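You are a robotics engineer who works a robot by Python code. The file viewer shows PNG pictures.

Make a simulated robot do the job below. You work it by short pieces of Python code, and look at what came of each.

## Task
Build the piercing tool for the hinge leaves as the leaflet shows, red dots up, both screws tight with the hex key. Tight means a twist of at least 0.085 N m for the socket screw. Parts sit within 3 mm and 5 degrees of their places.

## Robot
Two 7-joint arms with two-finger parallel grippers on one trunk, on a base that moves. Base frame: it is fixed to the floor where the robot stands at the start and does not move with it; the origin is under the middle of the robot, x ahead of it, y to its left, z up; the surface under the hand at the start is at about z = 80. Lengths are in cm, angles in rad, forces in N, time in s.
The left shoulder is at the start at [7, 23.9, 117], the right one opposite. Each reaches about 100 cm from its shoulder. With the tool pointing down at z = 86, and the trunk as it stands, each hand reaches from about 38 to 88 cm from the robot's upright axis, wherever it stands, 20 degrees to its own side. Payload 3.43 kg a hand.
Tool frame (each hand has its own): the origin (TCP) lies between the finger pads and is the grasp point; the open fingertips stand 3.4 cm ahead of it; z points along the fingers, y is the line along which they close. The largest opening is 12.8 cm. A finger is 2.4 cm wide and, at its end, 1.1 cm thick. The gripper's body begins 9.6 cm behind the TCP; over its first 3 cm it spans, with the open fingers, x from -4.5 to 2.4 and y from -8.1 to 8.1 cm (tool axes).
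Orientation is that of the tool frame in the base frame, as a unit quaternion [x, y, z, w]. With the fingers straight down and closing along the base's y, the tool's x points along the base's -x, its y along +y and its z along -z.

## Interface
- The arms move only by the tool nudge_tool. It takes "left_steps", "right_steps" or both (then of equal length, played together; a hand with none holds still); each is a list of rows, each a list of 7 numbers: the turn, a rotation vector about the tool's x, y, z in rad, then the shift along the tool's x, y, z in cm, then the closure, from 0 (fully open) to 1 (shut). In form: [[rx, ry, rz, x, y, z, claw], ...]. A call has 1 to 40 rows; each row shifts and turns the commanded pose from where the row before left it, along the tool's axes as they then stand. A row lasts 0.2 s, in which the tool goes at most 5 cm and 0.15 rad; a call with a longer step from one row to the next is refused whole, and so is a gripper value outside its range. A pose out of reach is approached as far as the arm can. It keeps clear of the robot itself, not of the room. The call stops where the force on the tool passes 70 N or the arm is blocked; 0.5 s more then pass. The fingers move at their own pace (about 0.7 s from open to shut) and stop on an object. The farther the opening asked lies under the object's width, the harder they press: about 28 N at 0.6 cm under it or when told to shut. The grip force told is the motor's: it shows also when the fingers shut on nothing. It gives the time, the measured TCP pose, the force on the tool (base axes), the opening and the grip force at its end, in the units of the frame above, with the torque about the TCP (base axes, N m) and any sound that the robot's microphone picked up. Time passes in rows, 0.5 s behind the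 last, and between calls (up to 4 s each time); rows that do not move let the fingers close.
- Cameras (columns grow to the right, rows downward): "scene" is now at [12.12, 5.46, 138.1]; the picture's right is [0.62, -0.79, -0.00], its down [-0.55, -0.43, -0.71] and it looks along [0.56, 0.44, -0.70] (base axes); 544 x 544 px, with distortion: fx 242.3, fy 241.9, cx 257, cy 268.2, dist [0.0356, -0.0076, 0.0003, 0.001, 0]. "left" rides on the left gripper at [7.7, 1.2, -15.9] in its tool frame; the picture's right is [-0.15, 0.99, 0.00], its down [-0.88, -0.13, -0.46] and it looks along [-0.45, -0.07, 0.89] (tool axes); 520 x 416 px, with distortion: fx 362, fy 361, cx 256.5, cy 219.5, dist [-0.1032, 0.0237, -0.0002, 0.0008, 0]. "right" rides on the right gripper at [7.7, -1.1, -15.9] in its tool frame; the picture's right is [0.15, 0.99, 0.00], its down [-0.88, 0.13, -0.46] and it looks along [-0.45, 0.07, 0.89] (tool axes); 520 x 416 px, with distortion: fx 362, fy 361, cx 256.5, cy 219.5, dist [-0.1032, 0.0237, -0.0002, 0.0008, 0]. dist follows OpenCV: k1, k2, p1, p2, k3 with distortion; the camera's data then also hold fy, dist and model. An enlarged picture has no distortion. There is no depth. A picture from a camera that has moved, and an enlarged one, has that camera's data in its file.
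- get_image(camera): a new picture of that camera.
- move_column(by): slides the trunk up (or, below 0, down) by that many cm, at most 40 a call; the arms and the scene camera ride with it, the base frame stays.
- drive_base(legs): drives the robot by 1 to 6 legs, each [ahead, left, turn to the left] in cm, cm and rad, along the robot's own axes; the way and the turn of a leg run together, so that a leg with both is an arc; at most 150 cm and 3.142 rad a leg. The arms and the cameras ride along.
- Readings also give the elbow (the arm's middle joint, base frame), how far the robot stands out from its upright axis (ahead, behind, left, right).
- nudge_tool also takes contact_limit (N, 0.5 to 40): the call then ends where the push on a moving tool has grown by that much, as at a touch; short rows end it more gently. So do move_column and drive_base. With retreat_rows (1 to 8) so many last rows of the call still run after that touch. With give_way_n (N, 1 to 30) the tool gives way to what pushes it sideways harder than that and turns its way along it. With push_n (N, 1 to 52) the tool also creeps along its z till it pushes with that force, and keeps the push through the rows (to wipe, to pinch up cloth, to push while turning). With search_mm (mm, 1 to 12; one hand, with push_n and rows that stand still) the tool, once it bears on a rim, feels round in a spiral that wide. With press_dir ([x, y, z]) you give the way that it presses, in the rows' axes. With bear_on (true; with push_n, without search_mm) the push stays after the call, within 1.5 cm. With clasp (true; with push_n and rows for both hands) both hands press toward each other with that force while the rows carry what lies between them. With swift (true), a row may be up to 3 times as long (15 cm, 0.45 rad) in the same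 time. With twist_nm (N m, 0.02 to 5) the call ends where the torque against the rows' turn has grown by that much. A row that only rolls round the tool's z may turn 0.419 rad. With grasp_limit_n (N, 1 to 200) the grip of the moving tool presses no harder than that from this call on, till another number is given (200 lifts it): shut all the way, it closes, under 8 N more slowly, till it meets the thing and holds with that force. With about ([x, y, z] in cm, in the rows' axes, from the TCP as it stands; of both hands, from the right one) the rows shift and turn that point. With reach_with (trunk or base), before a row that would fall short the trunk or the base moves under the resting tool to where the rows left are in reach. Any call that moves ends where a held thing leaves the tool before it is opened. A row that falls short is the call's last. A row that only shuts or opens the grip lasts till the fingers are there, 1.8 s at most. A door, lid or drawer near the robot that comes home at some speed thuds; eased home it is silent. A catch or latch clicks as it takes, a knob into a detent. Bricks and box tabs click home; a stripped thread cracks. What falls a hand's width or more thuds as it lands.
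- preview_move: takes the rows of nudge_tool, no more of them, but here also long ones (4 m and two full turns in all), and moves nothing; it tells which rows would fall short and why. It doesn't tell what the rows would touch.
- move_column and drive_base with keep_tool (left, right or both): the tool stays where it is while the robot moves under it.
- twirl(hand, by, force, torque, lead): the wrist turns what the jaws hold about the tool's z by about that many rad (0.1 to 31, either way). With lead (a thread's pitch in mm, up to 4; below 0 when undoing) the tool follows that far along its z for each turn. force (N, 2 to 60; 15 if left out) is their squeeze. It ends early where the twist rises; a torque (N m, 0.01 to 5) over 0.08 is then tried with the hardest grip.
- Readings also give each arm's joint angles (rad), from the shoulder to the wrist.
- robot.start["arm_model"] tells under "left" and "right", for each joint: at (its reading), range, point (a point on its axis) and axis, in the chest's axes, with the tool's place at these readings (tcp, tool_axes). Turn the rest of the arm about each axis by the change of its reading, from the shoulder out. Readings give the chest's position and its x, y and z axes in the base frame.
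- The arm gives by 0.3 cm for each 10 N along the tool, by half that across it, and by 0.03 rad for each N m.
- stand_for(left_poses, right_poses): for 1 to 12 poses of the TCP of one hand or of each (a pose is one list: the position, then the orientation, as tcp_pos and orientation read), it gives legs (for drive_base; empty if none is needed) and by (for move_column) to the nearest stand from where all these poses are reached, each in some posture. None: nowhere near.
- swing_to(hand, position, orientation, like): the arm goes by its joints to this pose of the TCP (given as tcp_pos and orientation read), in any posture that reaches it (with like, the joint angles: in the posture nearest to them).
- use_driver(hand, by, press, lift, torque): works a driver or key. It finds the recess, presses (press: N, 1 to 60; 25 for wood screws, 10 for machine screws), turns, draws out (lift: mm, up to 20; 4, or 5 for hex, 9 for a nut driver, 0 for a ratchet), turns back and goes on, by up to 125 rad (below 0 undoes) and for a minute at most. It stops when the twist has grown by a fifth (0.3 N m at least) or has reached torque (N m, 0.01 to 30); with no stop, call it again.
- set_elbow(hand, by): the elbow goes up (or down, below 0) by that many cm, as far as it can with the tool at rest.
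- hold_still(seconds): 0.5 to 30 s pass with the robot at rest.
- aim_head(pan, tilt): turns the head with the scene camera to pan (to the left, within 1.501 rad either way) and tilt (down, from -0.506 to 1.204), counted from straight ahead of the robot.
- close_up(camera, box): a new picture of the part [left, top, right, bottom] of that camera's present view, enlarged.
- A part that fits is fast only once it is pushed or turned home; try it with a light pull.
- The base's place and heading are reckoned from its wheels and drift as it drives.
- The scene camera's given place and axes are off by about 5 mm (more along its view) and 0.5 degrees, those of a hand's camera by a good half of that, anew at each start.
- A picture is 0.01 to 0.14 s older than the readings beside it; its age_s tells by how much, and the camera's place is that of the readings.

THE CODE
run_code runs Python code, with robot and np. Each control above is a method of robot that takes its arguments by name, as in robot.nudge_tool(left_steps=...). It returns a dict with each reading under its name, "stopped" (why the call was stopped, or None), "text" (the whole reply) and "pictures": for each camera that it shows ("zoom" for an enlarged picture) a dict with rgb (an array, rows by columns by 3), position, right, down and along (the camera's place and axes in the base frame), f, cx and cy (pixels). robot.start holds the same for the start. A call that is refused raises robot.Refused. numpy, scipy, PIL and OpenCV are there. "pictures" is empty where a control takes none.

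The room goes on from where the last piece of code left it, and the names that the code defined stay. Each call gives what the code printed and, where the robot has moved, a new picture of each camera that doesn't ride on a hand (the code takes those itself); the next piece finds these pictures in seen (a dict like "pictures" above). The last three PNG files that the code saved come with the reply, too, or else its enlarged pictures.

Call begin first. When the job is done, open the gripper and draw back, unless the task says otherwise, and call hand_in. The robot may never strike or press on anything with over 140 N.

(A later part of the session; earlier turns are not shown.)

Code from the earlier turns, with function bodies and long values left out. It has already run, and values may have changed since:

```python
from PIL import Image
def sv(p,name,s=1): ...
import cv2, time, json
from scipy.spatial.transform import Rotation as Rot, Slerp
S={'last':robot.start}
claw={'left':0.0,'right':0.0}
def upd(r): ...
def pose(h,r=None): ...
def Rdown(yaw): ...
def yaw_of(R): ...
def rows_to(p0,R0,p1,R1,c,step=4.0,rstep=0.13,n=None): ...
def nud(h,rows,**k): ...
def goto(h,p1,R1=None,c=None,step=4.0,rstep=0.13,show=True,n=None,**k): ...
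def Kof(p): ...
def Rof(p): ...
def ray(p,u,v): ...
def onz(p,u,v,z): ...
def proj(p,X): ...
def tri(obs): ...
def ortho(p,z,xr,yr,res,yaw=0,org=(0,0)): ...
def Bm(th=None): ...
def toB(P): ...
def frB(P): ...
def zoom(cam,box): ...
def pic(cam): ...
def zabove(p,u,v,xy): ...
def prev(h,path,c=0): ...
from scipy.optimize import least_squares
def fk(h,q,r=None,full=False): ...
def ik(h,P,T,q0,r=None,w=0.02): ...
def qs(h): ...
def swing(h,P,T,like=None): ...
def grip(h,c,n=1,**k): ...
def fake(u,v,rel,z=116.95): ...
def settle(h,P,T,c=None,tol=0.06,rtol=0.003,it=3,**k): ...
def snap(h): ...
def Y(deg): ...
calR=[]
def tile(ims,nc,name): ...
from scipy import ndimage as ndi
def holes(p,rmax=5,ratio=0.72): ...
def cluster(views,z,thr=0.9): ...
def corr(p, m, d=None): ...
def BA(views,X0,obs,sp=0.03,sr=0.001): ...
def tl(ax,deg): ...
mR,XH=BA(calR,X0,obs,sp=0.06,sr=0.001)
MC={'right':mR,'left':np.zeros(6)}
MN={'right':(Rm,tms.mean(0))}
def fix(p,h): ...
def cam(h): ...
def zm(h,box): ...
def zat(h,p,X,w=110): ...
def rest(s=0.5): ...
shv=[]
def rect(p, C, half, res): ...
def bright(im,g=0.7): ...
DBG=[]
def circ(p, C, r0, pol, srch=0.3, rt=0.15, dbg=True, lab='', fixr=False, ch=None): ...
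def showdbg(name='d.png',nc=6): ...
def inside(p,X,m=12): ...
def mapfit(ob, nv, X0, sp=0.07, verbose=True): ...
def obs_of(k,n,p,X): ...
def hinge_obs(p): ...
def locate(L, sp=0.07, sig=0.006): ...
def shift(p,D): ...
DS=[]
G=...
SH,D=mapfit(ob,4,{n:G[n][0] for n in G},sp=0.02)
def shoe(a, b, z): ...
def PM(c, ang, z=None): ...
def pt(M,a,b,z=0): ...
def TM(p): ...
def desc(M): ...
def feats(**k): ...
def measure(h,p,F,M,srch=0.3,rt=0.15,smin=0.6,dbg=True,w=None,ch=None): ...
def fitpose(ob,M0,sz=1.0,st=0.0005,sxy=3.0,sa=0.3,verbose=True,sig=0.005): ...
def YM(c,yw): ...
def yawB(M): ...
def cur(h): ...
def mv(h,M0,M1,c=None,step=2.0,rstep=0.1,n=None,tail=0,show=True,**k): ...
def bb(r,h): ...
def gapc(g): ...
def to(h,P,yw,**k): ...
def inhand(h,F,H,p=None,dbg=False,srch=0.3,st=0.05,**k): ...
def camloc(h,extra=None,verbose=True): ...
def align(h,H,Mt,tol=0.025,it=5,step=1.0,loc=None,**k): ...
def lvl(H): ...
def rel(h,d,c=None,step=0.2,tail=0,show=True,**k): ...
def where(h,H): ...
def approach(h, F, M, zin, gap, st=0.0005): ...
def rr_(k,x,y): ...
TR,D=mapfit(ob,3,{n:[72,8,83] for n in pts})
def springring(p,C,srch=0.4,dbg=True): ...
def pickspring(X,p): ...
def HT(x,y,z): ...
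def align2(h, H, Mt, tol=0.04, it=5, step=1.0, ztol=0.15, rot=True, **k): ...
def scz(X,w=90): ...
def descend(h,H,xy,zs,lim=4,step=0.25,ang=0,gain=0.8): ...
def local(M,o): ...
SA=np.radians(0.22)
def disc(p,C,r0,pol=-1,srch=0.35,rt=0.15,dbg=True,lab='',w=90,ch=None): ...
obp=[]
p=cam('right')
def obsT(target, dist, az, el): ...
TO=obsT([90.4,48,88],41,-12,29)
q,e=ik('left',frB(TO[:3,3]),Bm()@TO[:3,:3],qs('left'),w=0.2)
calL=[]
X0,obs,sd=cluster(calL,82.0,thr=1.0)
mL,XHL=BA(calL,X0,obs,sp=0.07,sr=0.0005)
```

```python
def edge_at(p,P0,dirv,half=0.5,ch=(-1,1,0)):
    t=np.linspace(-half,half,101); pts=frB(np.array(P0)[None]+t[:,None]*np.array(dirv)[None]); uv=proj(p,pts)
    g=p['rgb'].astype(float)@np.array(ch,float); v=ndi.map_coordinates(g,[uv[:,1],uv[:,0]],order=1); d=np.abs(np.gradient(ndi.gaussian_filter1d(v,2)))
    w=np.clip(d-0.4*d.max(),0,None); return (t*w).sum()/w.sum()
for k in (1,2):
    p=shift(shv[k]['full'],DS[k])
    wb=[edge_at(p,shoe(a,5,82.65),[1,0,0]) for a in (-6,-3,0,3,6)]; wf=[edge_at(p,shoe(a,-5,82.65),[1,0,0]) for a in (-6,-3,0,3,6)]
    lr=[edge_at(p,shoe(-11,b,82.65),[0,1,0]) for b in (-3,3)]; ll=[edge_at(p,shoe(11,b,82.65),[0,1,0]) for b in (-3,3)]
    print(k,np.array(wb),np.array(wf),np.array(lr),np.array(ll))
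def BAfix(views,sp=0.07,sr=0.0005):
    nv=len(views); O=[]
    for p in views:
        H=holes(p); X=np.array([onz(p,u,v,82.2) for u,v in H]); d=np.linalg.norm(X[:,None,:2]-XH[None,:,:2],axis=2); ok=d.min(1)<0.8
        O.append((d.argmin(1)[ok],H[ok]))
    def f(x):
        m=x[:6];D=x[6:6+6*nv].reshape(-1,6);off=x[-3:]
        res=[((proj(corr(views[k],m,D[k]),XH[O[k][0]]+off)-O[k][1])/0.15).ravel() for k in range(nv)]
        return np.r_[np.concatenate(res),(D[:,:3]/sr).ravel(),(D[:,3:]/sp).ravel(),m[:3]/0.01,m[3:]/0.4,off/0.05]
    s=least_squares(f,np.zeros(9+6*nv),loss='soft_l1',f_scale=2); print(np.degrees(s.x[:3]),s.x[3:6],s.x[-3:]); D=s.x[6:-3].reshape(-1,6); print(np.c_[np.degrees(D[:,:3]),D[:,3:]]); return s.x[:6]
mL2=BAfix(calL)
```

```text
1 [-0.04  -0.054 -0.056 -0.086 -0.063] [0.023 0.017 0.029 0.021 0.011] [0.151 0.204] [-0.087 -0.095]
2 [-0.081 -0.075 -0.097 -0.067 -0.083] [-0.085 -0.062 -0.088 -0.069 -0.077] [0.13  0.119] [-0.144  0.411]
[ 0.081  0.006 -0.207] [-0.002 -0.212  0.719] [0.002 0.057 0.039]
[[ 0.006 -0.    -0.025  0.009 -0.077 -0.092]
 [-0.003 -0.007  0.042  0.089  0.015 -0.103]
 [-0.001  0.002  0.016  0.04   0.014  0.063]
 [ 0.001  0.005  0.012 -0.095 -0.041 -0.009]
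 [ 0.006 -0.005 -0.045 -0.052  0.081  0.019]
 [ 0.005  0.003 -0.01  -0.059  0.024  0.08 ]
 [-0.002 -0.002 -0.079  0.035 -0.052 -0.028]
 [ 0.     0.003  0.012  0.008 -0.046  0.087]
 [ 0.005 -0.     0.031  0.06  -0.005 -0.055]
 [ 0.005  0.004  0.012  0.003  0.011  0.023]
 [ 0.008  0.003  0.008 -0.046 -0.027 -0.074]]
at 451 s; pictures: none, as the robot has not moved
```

```python
XH_old=XH.copy(); MC_old=dict(MC)
def assoc(p,X):
    H=holes(p); W=np.array([onz(p,u,v,82.1) for u,v in H]); d=np.linalg.norm(W[:,None,:2]-X[None,:,:2],axis=2); ok=d.min(1)<0.8
    return d.argmin(1)[ok],H[ok]
allv=[(0,p) for p in calR]+[(1,p) for p in calL]; O=[assoc(p,XH_old) for s,p in allv]; nv=len(allv); npt=len(XH_old)
Bo=toB(XH_old); pairs=[(i,j) for i in range(npt) for j in range(npt) if 7.9<Bo[j,0]-Bo[i,0]<8.3 and abs(Bo[j,1]-Bo[i,1])<0.4]
print(pairs,[round(float(np.linalg.norm(XH_old[i]-XH_old[j])),3) for i,j in pairs])
def fJ(x):
    m=x[:12].reshape(2,6);off=x[12:15];D=x[15:15+6*nv].reshape(-1,6);X=x[15+6*nv:].reshape(-1,3)
    res=[((proj(corr(p,m[s],D[k]),X[O[k][0]]+s*off)-O[k][1])/0.1).ravel() for k,(s,p) in enumerate(allv)]
    return np.r_[np.concatenate(res),(D[:,:3]/0.0005).ravel(),(D[:,3:]/0.07).ravel(),(m[:,:3]/0.006).ravel(),(m[:,3:]/0.35).ravel(),off/0.1,[(np.linalg.norm(X[i]-X[j])-8.2)/0.003 for i,j in pairs]]
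s=least_squares(fJ,np.r_[mR,mL,np.zeros(3+6*nv),XH_old.ravel()],loss='soft_l1',f_scale=2.5,max_nfev=30)
m=s.x[:12].reshape(2,6); sd=np.sqrt(np.diag(np.linalg.inv(s.jac.T@s.jac)))
print(np.c_[np.degrees(m[:,:3]),m[:,3:]],s.x[12:15]); print(np.degrees(sd[:3]),sd[3:6])
Dj=s.x[15:15+6*nv].reshape(-1,6); print(np.degrees(Dj[:,:3]).std(0),Dj[:,3:].std(0))
XHn=s.x[15+6*nv:].reshape(-1,3); print(toB(XHn)[:6])
```

```text
[(0, 12), (1, 13), (2, 14), (3, 16), (6, 19)] [8.109, 8.112, 8.108, 8.112, 8.111]
[[ 0.094 -0.126  0.252  0.235  0.28  -0.783]
 [ 0.079 -0.008 -0.163  0.016 -0.189  0.468]] [0.025 0.016 0.063]
[0.028 0.032 0.054] [0.03  0.04  0.065]
[0.007 0.007 0.03 ] [0.06  0.058 0.066]
[[72.109 39.98  82.359]
 [72.204 45.476 82.35 ]
 [72.26  48.675 82.348]
 [72.362 54.671 82.347]
 [74.795 39.329 82.353]
 [74.891 44.829 82.347]]
at 451 s; pictures: none, as the robot has not moved
```

```python
MC={'right':m[0].copy(),'left':m[1].copy()}; XH=XHn.copy(); XHB=toB(XH)
Rm=np.mean([p['tool'][1].T@Rof(p) for p in calL],0);U,_,Vt=np.linalg.svd(Rm);Rm=U@Vt
tms=np.array([Rm@Rof(p).T@(p['position']-p['tool'][0]) for p in calL]);print(tms.mean(0),tms.std(0)); MN['left']=(Rm,tms.mean(0))
ob=[]
for k,d in enumerate(shv):
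    f=fix(d['full']['raw'],'right'); Dk,e=locate(hinge_obs(f)); print(Dk,e.max())
    for n,(C,r0,pol) in G.items():
        if (k,n) in [(1,'p2'),(3,'p2'),(3,'p1')]: continue
        p=shift(fix((d[n] if n in d else d['mid'])['raw'],'right'),Dk)
        X,rr,s_=circ(p,SH[n]+[0.2,0,0],r0*1.013,pol,srch=0.4,rt=0.05,lab=n,dbg=False)
        if s_>0.7: ob.append(obs_of(k,n,p,X))
SH,D=mapfit(ob,4,{n:SH[n] for n in G},sp=0.02)
TO=obsT([90.6,48,88.3],41,-24,28)
r=to('left',[68,56,101],-10,step=3)
r=mv('left',cur('left'),TO); rest(); print(qs('left'))
pL=cam('left'); Image.fromarray(bright(pL['rgb'][::-1,::-1])).resize((1040,832)).save('a.png')
p=cam('right'); g=S['last']['right_finger_gap']
z=zm('right',[200,140,320,236]); o=cv2.resize(bright(z['rgb']),None,fx=2,fy=2)
for sy in(-1,1):
    for x in (-1.2,1.2):
        for y in (g/2,g/2+1.1):
            u,v=proj(z,frB((TM(z)@[x,sy*y,3.4,1])[:3]))[0]; cv2.circle(o,(int(2*u),int(2*v)),3,(255,0,0),-1)
Image.fromarray(o).save('b.png')
```

```text
[  7.712   1.132 -15.969] [0.074 0.045 0.085]
[ 0.051 -0.116 -0.011] 0.015087634620815932
[-0.072  0.077  0.027] 0.017062883601212997
[0.019 0.06  0.058] 0.007656343846441661
[ 0.04  -0.137 -0.023] 0.01990458439140015
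p1 [90.627 56.96  92.415] [0.013 0.018 0.002]
p2 [90.672 39.396 92.492] [0. 0.]
d1 [90.632 53.857 85.555] [0.012 0.008 0.003 0.005]
d2 [90.666 42.484 85.59 ] [0.006 0.016 0.003 0.005]
h1 [90.329 52.257 82.574] [0.005 0.006 0.003 0.   ]
h2 [90.938 49.565 82.569] [0.002 0.001 0.001 0.002]
h3 [90.947 46.773 82.575] [0.006 0.004 0.004 0.003]
h4 [90.358 44.077 82.582] [0.009 0.008 0.005 0.003]
D [[-0.012  0.05   0.015]
 [-0.007 -0.01  -0.009]
 [ 0.003 -0.003 -0.012]
 [ 0.017 -0.02   0.007]]
t=453.1 left B=[ 67.844  56.018 100.96 ] yaw=-9.72 F=[0.2 0.  0.6] M=[-0.02  0.02  0.01] gap=12.81 gf=0.0 stop=None []
t=455.3 left B=[71.174 55.328 99.15 ] yaw=-24.20 F=[ 1.6 -1.1  0.5] M=[ 0.01 -0.   -0.03] gap=12.81 gf=0.0 stop=None []
[ 1.653  0.766 -1.595  2.473  1.038 -1.382  1.344]
at 456 s; pictures: scene, a.png, b.png
```

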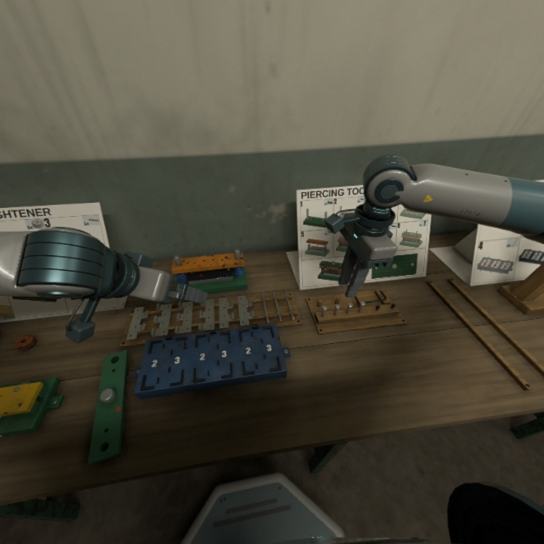

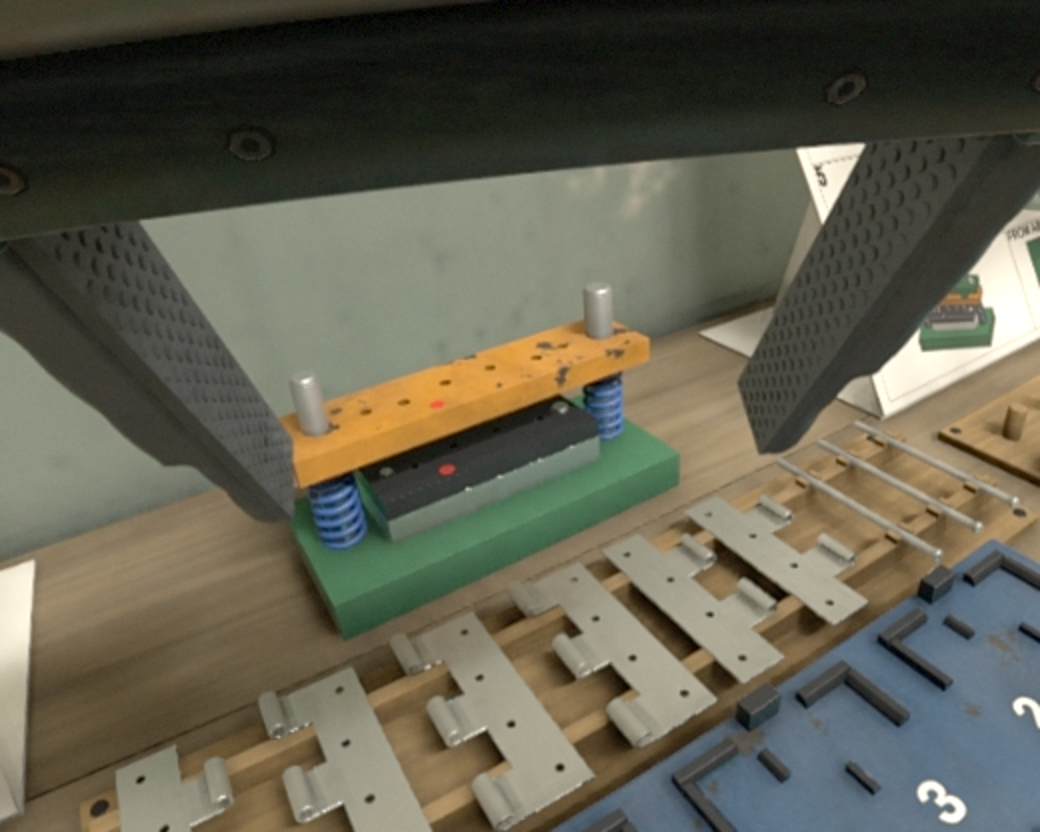

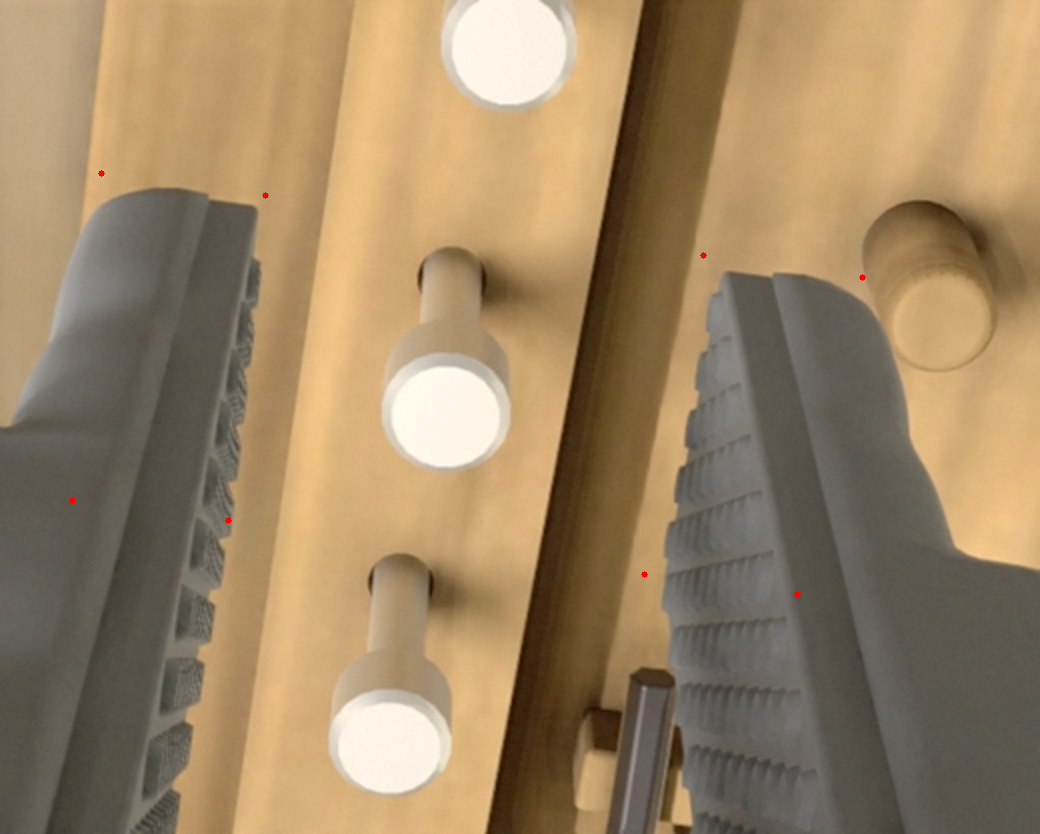

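```python
SC=np.array([90.645,48.17]); ZS=82.575
HP=dict(h1=(4.1,-0.3),h2=(1.4,0.3),h3=(-1.4,0.3),h4=(-4.1,-0.3))
ORG6={**{n:(*HP[n],0,0.33,1) for n in HP},'s1':(6.1,0,0,0.31,1),'s2':(-6.1,0,0,0.31,1)}
pL=camloc('left')
ob=measure('left',pL,ORG6,PM([90.63,48.13,89.53],SA),srch=0.25,rt=0.08); MhL=fitpose(ob,PM([90.63,48.13,89.53],SA),sz=0.3)
p=cam('right')
RACK={'P1':(5.25,0,0,0.496,-1),'P2':(1.75,0,0,0.496,0),'P3':(-1.75,0,0,0.496,-1),'P4':(-5.25,0,0,0.496,-1)}
Mr=PM([70.42,13.1,86.48],np.radians(-0.9))
ob=measure('right',p,RACK,Mr,srch=0.35,rt=0.03); Mr=fitpose(ob,Mr); showdbg(nc=5)
```

```text
landmarks 17 D [-0.091 -0.087  0.111] max 0.023
c=[90.646 48.155 89.433] rot(u,v,z)deg=[-0.    -0.     0.123] {'h1': (0.001, 6.49), 'h2': (0.007, 6.48), 'h3': (0.002, 6.43), 'h4': (0.008, 6.42), 's1': (0.003, 6.11), 's2': (0.006, 6.02)}
c=[70.394 13.22  86.392] rot(u,v,z)deg=[-0.     0.    -1.014] {'P1': (0.002, 9.92), 'P2': (0.003, 9.91), 'P3': (0.003, 9.92), 'P4': (0.002, 9.92)}
at 456 s; pictures: d.png
```

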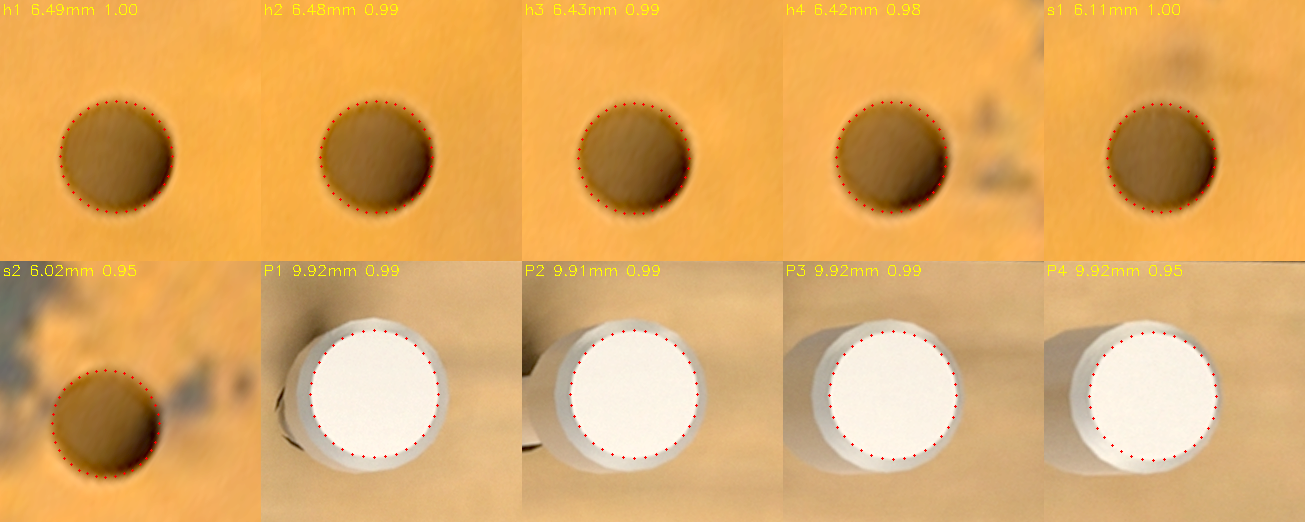

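```python
PUN={n:pt(Mr,RACK[n][0],0,0) for n in RACK}
for n in PUN: PUN[n][2]=86.43
def camavg(h):
    p=cam(h); D=(toB(pose(h)[0])-TM(p)[:3,3])/2; return shift(p,D)
def pickhead(C,r0,zin,gap,force=10,pol=0,lift=(3,6),yw=-90,rt=0.03):
    h='right'
    r=to(h,[C[0]-0.03,C[1],C[2]+3.4+1.0],yw,c=gapc(gap),step=2,tail=2)
    p=camavg(h); X,rr,s,z=disc(p,C,r0,pol,srch=0.4,rt=rt,lab='above'); print('  top',X,round(s,2))
    T=YM([0,0,0],yw); T[:3,3]=X-T[:3,:3]@[0,0.04,zin]
    r=mv(h,TM(p),T,step=0.3,tail=2,contact_limit=3)
    if r['stopped']: return None
    for i in range(3):
        p=camavg(h); X,rr,s,z=disc(p,X,r0,pol,srch=0.3,rt=rt,lab='at',dbg=(i==0)); hin=(np.linalg.inv(TM(p))@np.r_[X,1])[:3]; print('  in hand before',hin,round(s,2))
        e=hin-[0,0.04,zin]
        if (abs(e[0])<0.15 and abs(e[1])<0.07 and abs(e[2])<0.15) or i==2: break
        if abs(e[2])<0.15: e[2]=0
        r=nud(h,[[0,0,0,*map(float,e*0.85),claw[h]]]+[[0,0,0,0,0,0,claw[h]]]*2)
    r=grip(h,1.0,3,grasp_limit_n=force)
    r=rel(h,[0,0,lift[0]],step=0.25,contact_limit=5)
    if r['stopped']: return None
    r=rel(h,[0,0,lift[1]],step=1.5,tail=2)
    p=cam(h); X,rr,s,z=disc(p,(TM(p)@[hin[0],0.04,hin[2],1])[:3],r0,pol,srch=0.25,rt=rt,lab='held'); hin=(np.linalg.inv(TM(p))@np.r_[X,1])[:3]; print('  in hand',hin,round(s,2))
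    return hin
hp=pickhead(PUN['P1'],0.496,2.6,2.6); showdbg()
p=cam('right'); Image.fromarray(bright(zm('right',[200,110,320,206])['rgb'])).resize((1040,832)).save('a.png')
```

```text
t=457.1 right B=[70.496 18.45  90.81 ] yaw=-89.72 F=[-0.3  0.   0.4] M=[ 0.   -0.02  0.02] gap=2.61 gf=0.1 stop=None []
  top [70.51  18.327 86.43 ] 0.65
t=458.9 right B=[70.422 18.51  89.1  ] yaw=-90.23 F=[ 0.  -0.2  0. ] M=[0.06 0.01 0.  ] gap=2.61 gf=0.1 stop=None []
  in hand before [-0.054  0.021  2.626] 0.88
t=460.7 right B=[70.436 18.547 89.1  ] yaw=-90.39 F=[-0.9  0.8  0.2] M=[ 0.01 -0.01 -0.02] gap=1.09 gf=9.8 stop=None []
t=463.6 right B=[70.444 18.427 92.15 ] yaw=-90.39 F=[-1.1 -0.1  0.4] M=[0.02 0.   0.03] gap=1.09 gf=10.2 stop=None []
t=464.9 right B=[70.432 18.623 98.03 ] yaw=-90.39 F=[-0.4 -0.7  0.4] M=[0.   0.01 0.  ] gap=1.09 gf=9.8 stop=None []
  in hand [-0.131  0.045  2.626] 0.69
at 465 s; pictures: scene, d.png, a.png
```

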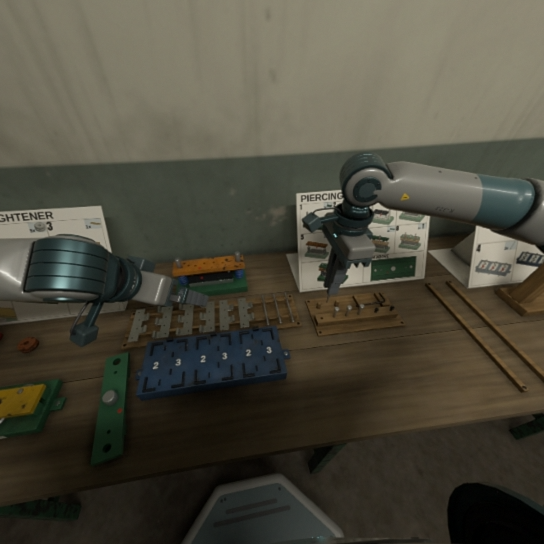

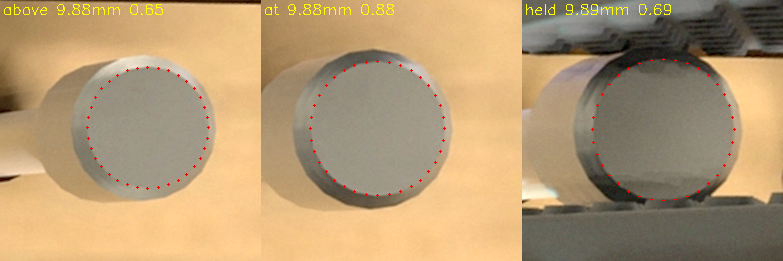

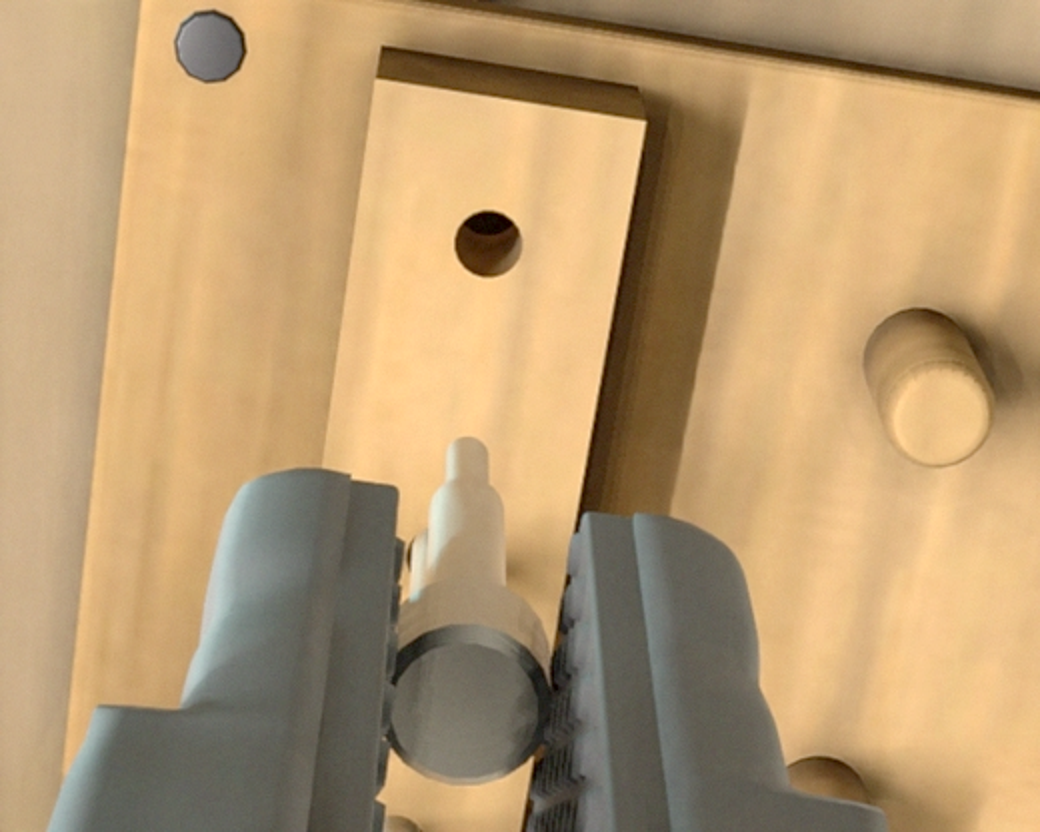

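```python
Mh=PM([90.635,48.135,89.53],SA)
def carry(P,z=102):
    r=to('right',[73,27,z],-90,step=3,show=False)
    r=to('right',[88,38,z],-90,step=3,show=False)
    r=to('right',[P[0],P[1],z],-90,step=3,show=False)
    r=to('right',P,-90,step=1,tail=2,contact_limit=3); return r
Hh=pt(Mh,*HP['h1'])
r=carry([Hh[0]-0.04,Hh[1]+0.1,98.8])
pR=camloc('right'); pL=camloc('left')
zL=zat('left',pL,frB(Hh+[0,0,3]),w=100); zL['position']=pL['position']
zR=zat('right',pR,frB(Hh+[0,0,3]),w=100); zR['position']=pR['position']
Image.fromarray(bright(zL['rgb'][::-1,::-1])).resize((1040,834)).save('a.png')
Image.fromarray(bright(zR['rgb'])).resize((1040,834)).save('b.png')
print(qs('right'))
```

```text
t=472.2 right B=[90.42  52.467 98.83 ] yaw=-89.72 F=[-0.2 -0.7 -0.2] M=[-0.02  0.02  0.03] gap=1.09 gf=10.1 stop=None []
  landmarks 17 D [-0.025  0.036  0.033] max 0.016
  landmarks 17 D [-0.005 -0.042 -0.058] max 0.019
[ 1.609 -0.058 -1.473  0.958 -1.602  1.662 -0.552]
at 472 s; pictures: scene, a.png, b.png
```

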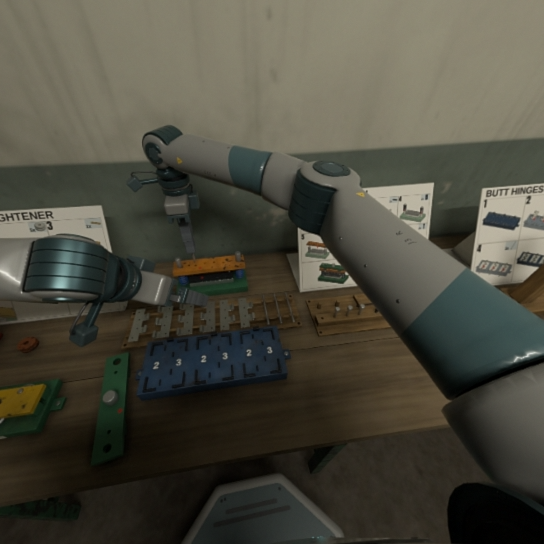

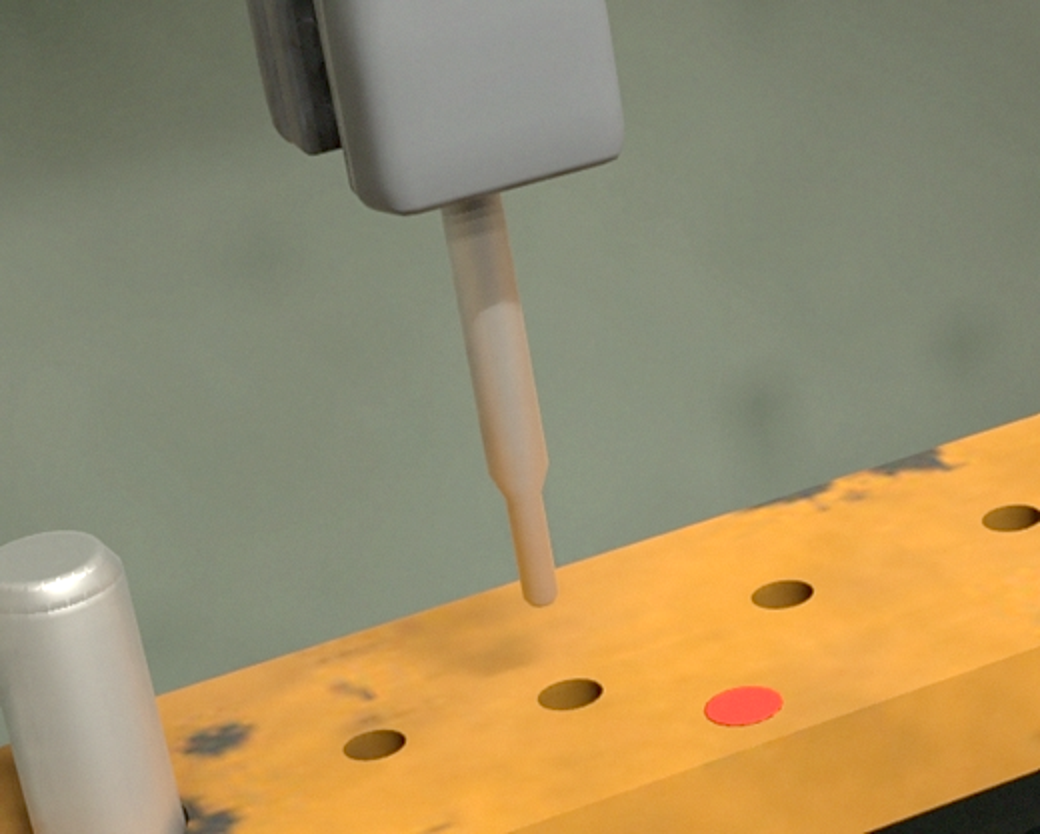

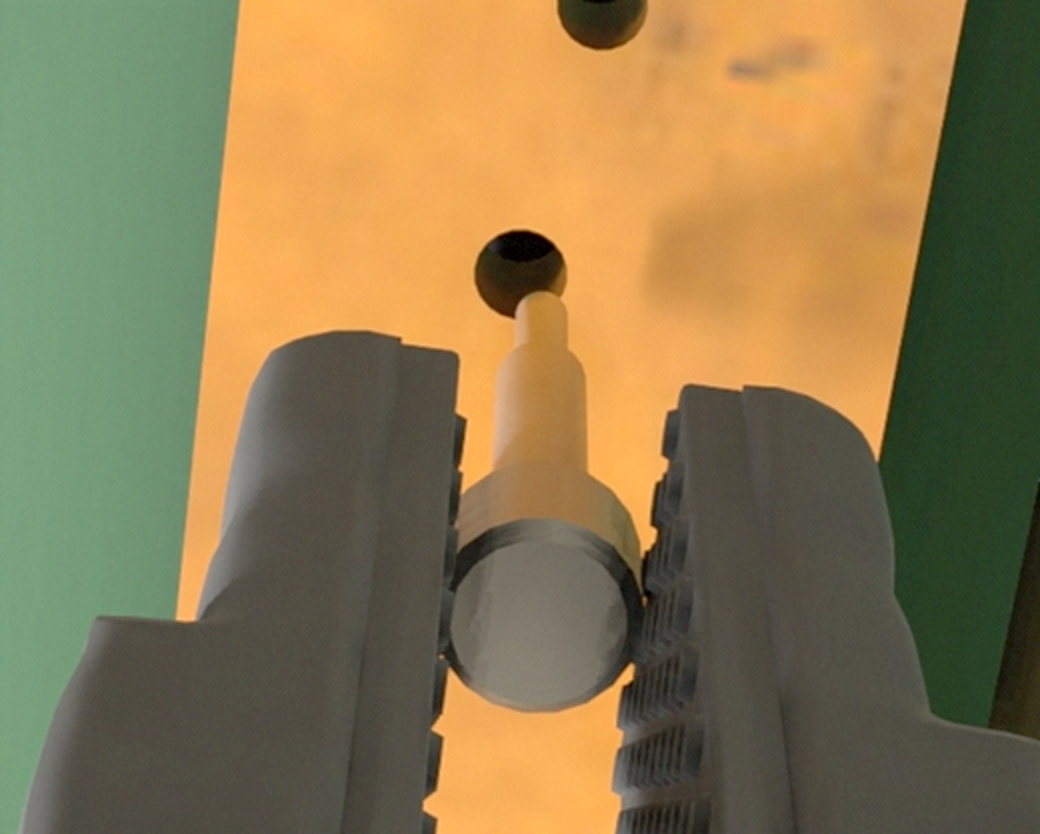

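```python
def midline(p,P0,dirn,segs,srch=0.35,dbg=None):
    # segs: list of (s0,s1,radius); returns rays to the silhouette's midline at both ends
    o=toB(p['position']); im=cv2.GaussianBlur(p['rgb'].astype(np.float32),(0,0),1.0); im=np.log(im+10)
    ss=np.concatenate([np.linspace(a,b,10) for a,b,r in segs]); rs=np.concatenate([np.full(10,r) for a,b,r in segs])
    dt=0.004; t=np.arange(-1.3,1.3,dt); Gs=[]; fr=[]
    for s_ in ss:
        C=P0+s_*dirn; n=np.cross(dirn,C-o); n/=np.linalg.norm(n); uv=proj(p,frB(C[None]+t[:,None]*n))
        v=np.stack([ndi.map_coordinates(im[...,k],[uv[:,1],uv[:,0]],order=1,mode='nearest') for k in range(3)],1)
        g=np.linalg.norm(np.gradient(ndi.gaussian_filter1d(v,2,axis=0),axis=0),axis=1); Gs.append(np.sqrt(g)); fr.append((C,n))
    Gs=np.array(Gs); w=(ss-ss.min())/(ss.max()-ss.min()); c=np.arange(-srch,srch+1e-6,0.006); best=(-1,)
    T=c[:,None,None]*(1-w)+c[None,:,None]*w; I=np.arange(len(ss))
    for dr in (-0.018,-0.012,-0.006,0,0.006):
        sc=sum(Gs[I,np.clip(np.round((T+sg*(rs+dr)+1.3)/dt).astype(int),0,len(t)-1)].mean(-1) for sg in(-1,1))
        j=np.unravel_index(sc.argmax(),sc.shape)
        if sc[j]>best[0]: best=(sc[j],T[j],dr)
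    out=[]
    for (C,n),tt,r in zip(fr,best[1],rs):
        d=C+tt*n-o; out.append((o,d/np.linalg.norm(d)))
        if dbg is not None:
            for sg in(-1,1):
                u,v=proj(p,frB(C+(tt+sg*(r+best[2]))*n))[0]; cv2.circle(dbg,(int(round(u)),int(round(v))),1,(255,0,0),-1)
    return out,best[0],best[2]
def linefit(rays,P0,dirn,pts=()):
    def mk(x): d=dirn+np.r_[x[2:],0]; return P0+np.r_[x[:2],0],d/np.linalg.norm(d)
    def f(x):
        P,d=mk(x); res=[]
        for o,r in rays: n=np.cross(d,r); res.append((P-o)@n/np.linalg.norm(n))
        return np.r_[res,x[2:]*0.05]
    s=least_squares(f,np.zeros(4)); return mk(s.x)
def punchaxis(hp,L=5.5,segL=((1.7,3.6,0.3),(4.4,5.2,0.175)),segR=((2.2,3.5,0.3),(4.6,5.2,0.175)),zL_=100):
    pR=camloc('right',verbose=False); pL=camloc('left',verbose=False); T=TM(pR)
    P0=(T@np.r_[hp,1])[:3]; d=T[:3,2].copy(); mid=P0+d*L*0.6
    zL=zat('left',pL,frB(mid),w=zL_); zL['position']=pL['position']; zR=zat('right',pR,frB(mid),w=90); zR['position']=pR['position']
    a=bright(zL['rgb']).copy();b=bright(zR['rgb']).copy()
    r1,s1,d1=midline(zL,P0,d,segL,dbg=a); r2,s2,d2=midline(zR,P0,d,segR,dbg=b)
    P,dd=linefit(r1+r2,P0,d); Ti=np.linalg.inv(T)
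    top=(Ti@np.r_[P,1])[:3]; ax=Ti[:3,:3]@dd
    print('  axis top in hand',top,'lean deg',np.degrees(ax[:2]),'tip in hand',top+L*ax,'scores',round(s1,2),round(s2,2),d1,d2)
    tile([a[::-1,::-1],b],2,'a.png'); return top,ax,pR,zL
top,ax,pR,zL=punchaxis(hp)
# tip height from the observer
P=(TM(pR)@np.r_[top,1])[:3]; d=TM(pR)[:3,:3]@ax
print(520-proj(zL,frB([P+d*s_ for s_ in (5.3,5.4,5.5,5.6)]))[:,0]-1,(416-proj(zL,frB([P+d*s_ for s_ in (5.3,5.4,5.5,5.6)]))[:,1]))
```

```text
axis top in hand [-0.126  0.028  2.626] lean deg [-0.107  0.013] tip in hand [-0.137  0.029  8.126] scores 0.32 0.38 0 0
[278.307 279.097 279.885 280.67 ] [299.625 304.024 308.412 312.788]
at 472 s; pictures: a.png
```

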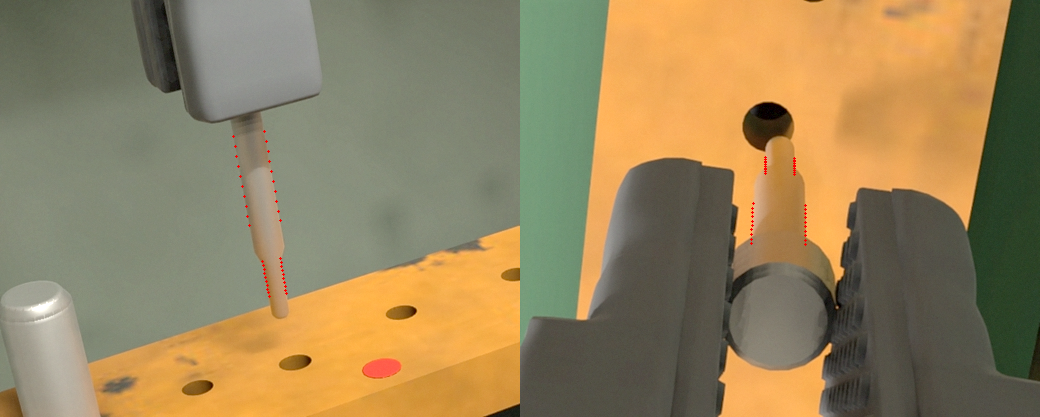

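```python
def HA(top,ax,L):
    H=HT(*(top+L*ax)); Rr=Rot.align_vectors([ax],[[0,0,1.]])[0].as_matrix(); H[:3,:3]=Rr@H[:3,:3]; return H
def oz(X,w=100,name='b.png',s=2):
    pL=cam('left'); z=zat('left',pL,frB(X),w=w); Image.fromarray(bright(z['rgb'][::-1,::-1])).resize((int(520*s),int(417*s))).save(name)
Hp=HA(top,ax,5.65)
p=align2('right',Hp,PM([Hh[0],Hh[1],89.95],0),contact_limit=3,tol=0.06,it=3)
r,p,M=descend('right',Hp,Hh[:2],[89.0,88.2,87.2,85.9,85.2,84.5],lim=3,step=0.1,gain=0.6)
oz(Hh-[0,0,1.5])
```

```text
err [-0.127 -0.104 -0.537] deg [ 0.031  0.397 -0.267]
  err [0.079 0.142 0.086] deg [ 0.002 -0.161  0.378]
  err [-0.054  0.059  0.025] deg [-0.018 -0.203  0.421]
  at [90.373 52.174 89.924] err [-0.053  0.059] tilt [ 0.018  0.203 -0.421]
t=476.2 right B=[90.378 52.44  97.5  ] yaw=-90.30 F=[-0.2  0.6  0.1] M=[ 0.01 -0.04  0.01] gap=1.09 gf=9.8 stop=None []
  at [90.366 52.232 89.092] err [-0.047  0.001] tilt [-0.056  0.264 -0.389]
t=478.3 right B=[90.396 52.401 96.43 ] yaw=-90.30 F=[-0.9 -0.1 -0.4] M=[-0.05  0.02  0.04] gap=1.09 gf=10.1 stop=None []
  at [90.305 52.151 88.209] err [0.015 0.083] tilt [ 0.08   0.165 -0.408]
t=481.2 right B=[90.307 52.392 95.38 ] yaw=-90.30 F=[ 0.2 -0.2 -0.1] M=[-0.05  0.04 -0.01] gap=1.1 gf=10.0 stop=None []
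  at [90.317 52.254 87.158] err [ 0.002 -0.02 ] tilt [ 0.042  0.172 -0.368]
t=484.0 right B=[90.341 52.368 94.13 ] yaw=-90.30 F=[ 0.1 -0.7  0.1] M=[ 0.04 -0.    0.02] gap=1.1 gf=9.5 stop=None []
  at [90.359 52.25  85.901] err [-0.039 -0.017] tilt [ 0.013  0.294 -0.368]
t=486.0 right B=[90.341 52.368 93.41 ] yaw=-90.30 F=[-0.7  1.2  0.2] M=[ 0.03 -0.01  0.  ] gap=1.1 gf=9.6 stop=None []
  at [90.338 52.221 85.235] err [-0.019  0.013] tilt [ 0.061  0.173 -0.306]
t=487.9 right B=[90.298 52.395 93.08 ] yaw=-90.39 F=[-2.  -0.1  0.3] M=[-0.    0.02 -0.03] gap=1.09 gf=10.3 stop=stopped in row 7 (right hand): the force on the tool changed by as much as was asked; the commanded pose now lies on the row's line, as far along as the tool got []
  end [90.337 52.213 84.851] err [-0.018  0.02 ]
at 488 s; pictures: scene, b.png
```

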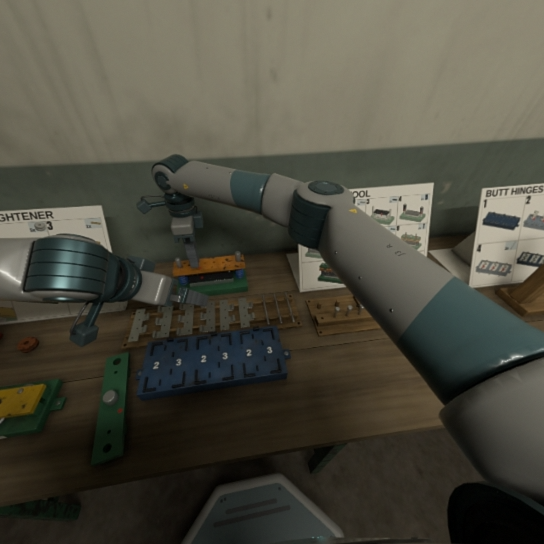

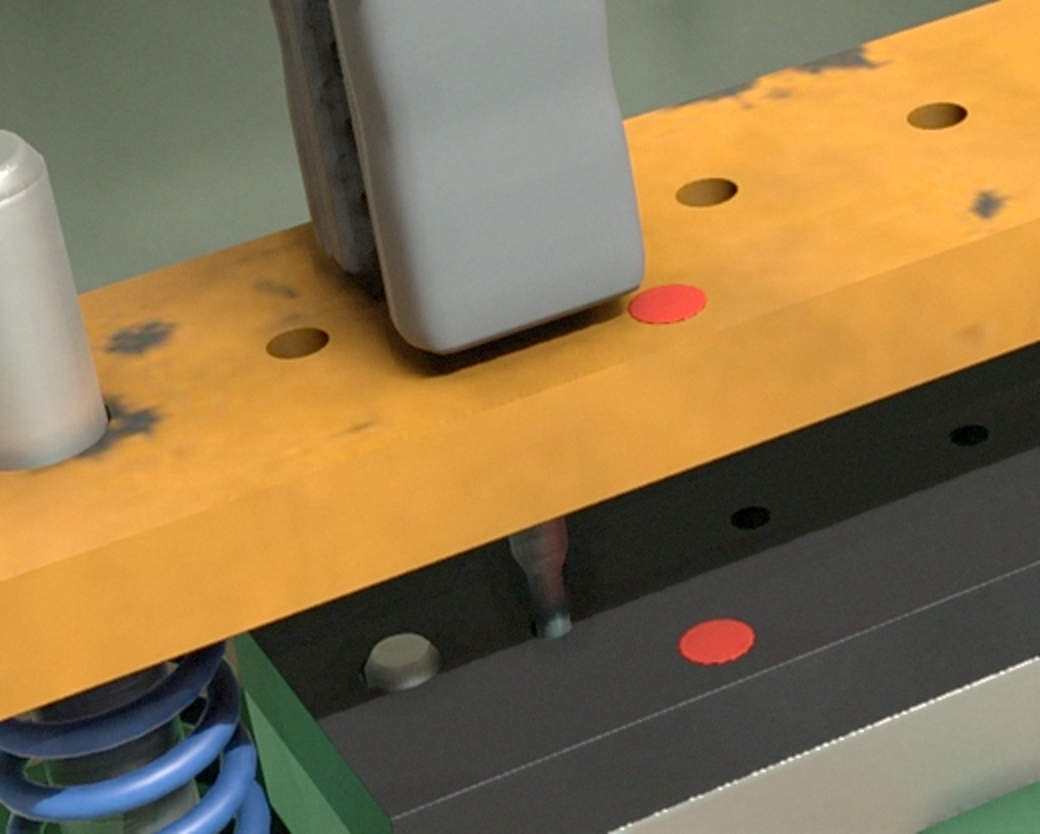

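```python
def leave(z=102):
    r=grip('right',gapc(2.6),2)
    r=rel('right',[0,0,3],step=0.6,show=False)
    P=toB(pose('right')[0])
    r=to('right',[P[0],P[1],z],-90,step=2,show=False)
def back(z=102):
    r=to('right',[88,38,z],-90,step=4,show=False)
    r=to('right',[73,27,z],-90,step=4,show=False)
def fetchpunch(n,hn):
    global Hh,Hp,hp
    back(); r=to('right',[PUN[n][0],PUN[n][1],96],-90,step=3,show=False)
    hp=pickhead(PUN[n],0.496,2.6,2.6)
    if hp is None: print('FAILED'); return False
    Hh=pt(Mh,*HP[hn]); r=carry([Hh[0]-0.04,Hh[1]-hp[0],99.3])
    top,ax,pR,zL=punchaxis(hp); Hp=HA(top,ax,5.65); return np.abs(np.degrees(ax[:2])).max()<1.5
def setpunch():
    p=align2('right',Hp,PM([Hh[0],Hh[1],89.95],0),contact_limit=3,tol=0.07,it=4)
    r,p,M=descend('right',Hp,Hh[:2],[89.0,88.2,87.2,85.9,85.2,84.5],lim=3,step=0.1,gain=0.6)
    oz(Hh-[0,0,1.5],s=1.5); return M
leave(); oz(Hh-[0,0,1.5],name='c.png',s=1.5)
ok=fetchpunch('P2','h2'); DBG.clear()
if ok: M=setpunch()
```

```text
t=488.6 right B=[90.39  52.329 93.07 ] yaw=-90.46 F=[ 0.3  0.4 -0.1] M=[-0.01 -0.03  0.01] gap=2.62 gf=0.0 stop=None []
t=497.8 right B=[70.435 15.174 90.94 ] yaw=-89.82 F=[-0.2  0.1 -0.9] M=[ 0.02  0.   -0.02] gap=2.62 gf=0.1 stop=None []
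  top [70.53  14.927 86.43 ] 0.76
t=499.8 right B=[70.536 14.902 89.27 ] yaw=-89.82 F=[-0.8  0.6  0.4] M=[ 0.02  0.   -0.02] gap=2.62 gf=0.1 stop=None []
  in hand before [ 0.095 -0.053  2.876] 0.8
  in hand before [0.025 0.021 2.633] 0.78
t=502.3 right B=[70.466 15.002 89.04 ] yaw=-90.04 F=[ 0.4 -0.3  0.2] M=[ 0.02 -0.01  0.05] gap=1.07 gf=9.7 stop=None []
t=505.2 right B=[70.326 14.628 91.91 ] yaw=-90.04 F=[-0.2  0.2 -0.1] M=[-0.02 -0.02  0.  ] gap=1.07 gf=10.5 stop=None []
t=506.6 right B=[70.221 14.774 97.96 ] yaw=-90.04 F=[-0.2  0.1 -0.7] M=[-0.03 -0.01  0.  ] gap=1.07 gf=10.4 stop=None []
  in hand [0.056 0.049 2.633] 0.7
t=513.8 right B=[90.821 49.541 99.18 ] yaw=-90.04 F=[-0.2 -0.3 -0.2] M=[ 0.02 -0.01  0.  ] gap=1.07 gf=10.1 stop=None []
  axis top in hand [0.101 0.037 2.633] lean deg [-0.619 -0.035] tip in hand [0.041 0.034 8.132] scores 0.32 0.36 0 0
  err [ 0.062 -0.14  -0.98 ] deg [ 0.71  -0.009 -0.025]
  err [-0.088  0.025  0.044] deg [-0.064  0.009  0.07 ]
  err [ 0.013  0.118 -0.026] deg [0.023 0.028 0.108]
  err [ 0.055 -0.013 -0.024] deg [-0.07  -0.014  0.097]
  at [90.874 49.549 89.975] err [ 0.055 -0.013] tilt [ 0.07   0.014 -0.097]
t=519.4 right B=[90.746 49.313 97.21 ] yaw=-90.14 F=[-0.6  0.1  0.1] M=[-0.   -0.06 -0.02] gap=1.07 gf=9.9 stop=None []
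  at [90.78  49.402 89.002] err [0.15  0.134] tilt [ 0.103 -0.01  -0.039]
t=521.6 right B=[90.812 49.374 96.29 ] yaw=-90.14 F=[ 0.4 -0.6  0.3] M=[ 0.01  0.02 -0.01] gap=1.07 gf=10.4 stop=None []
  at [90.855 49.514 88.061] err [0.074 0.022] tilt [ 0.033  0.003 -0.032]
t=523.7 right B=[90.793 49.381 95.61 ] yaw=-90.14 F=[-0.1  0.  -0.3] M=[-0.02  0.01 -0.04] gap=1.07 gf=10.1 stop=None []
  at [90.885 49.501 87.332] err [0.045 0.036] tilt [ 0.015 -0.005 -0.164]
t=527.0 right B=[90.882 49.305 94.11 ] yaw=-89.98 F=[-1.2  0.1  0. ] M=[0.03 0.01 0.03] gap=1.07 gf=10.5 stop=None []
  at [90.958 49.499 85.807] err [-0.028  0.037] tilt [ 0.081  0.011 -0.105]
t=528.9 right B=[90.896 49.342 93.27 ] yaw=-90.14 F=[ 0.1  0.4 -0.8] M=[ 0.02 -0.02  0.01] gap=1.07 gf=10.0 stop=None []
  at [90.928 49.529 85.176] err [0.002 0.007] tilt [-0.013 -0.063 -0.092]
t=530.8 right B=[90.797 49.561 93.08 ] yaw=-90.14 F=[ 0.2 -0.8  0.8] M=[0.01 0.02 0.02] gap=1.07 gf=10.9 stop=stopped in row 7 (right hand): the force on the tool changed by as much as was asked; the commanded pose now lies on the row's line, as far along as the tool got []
  end [90.911 49.583 84.782] err [ 0.019 -0.047]
at 531 s; pictures: scene, c.png, a.png, b.png
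```

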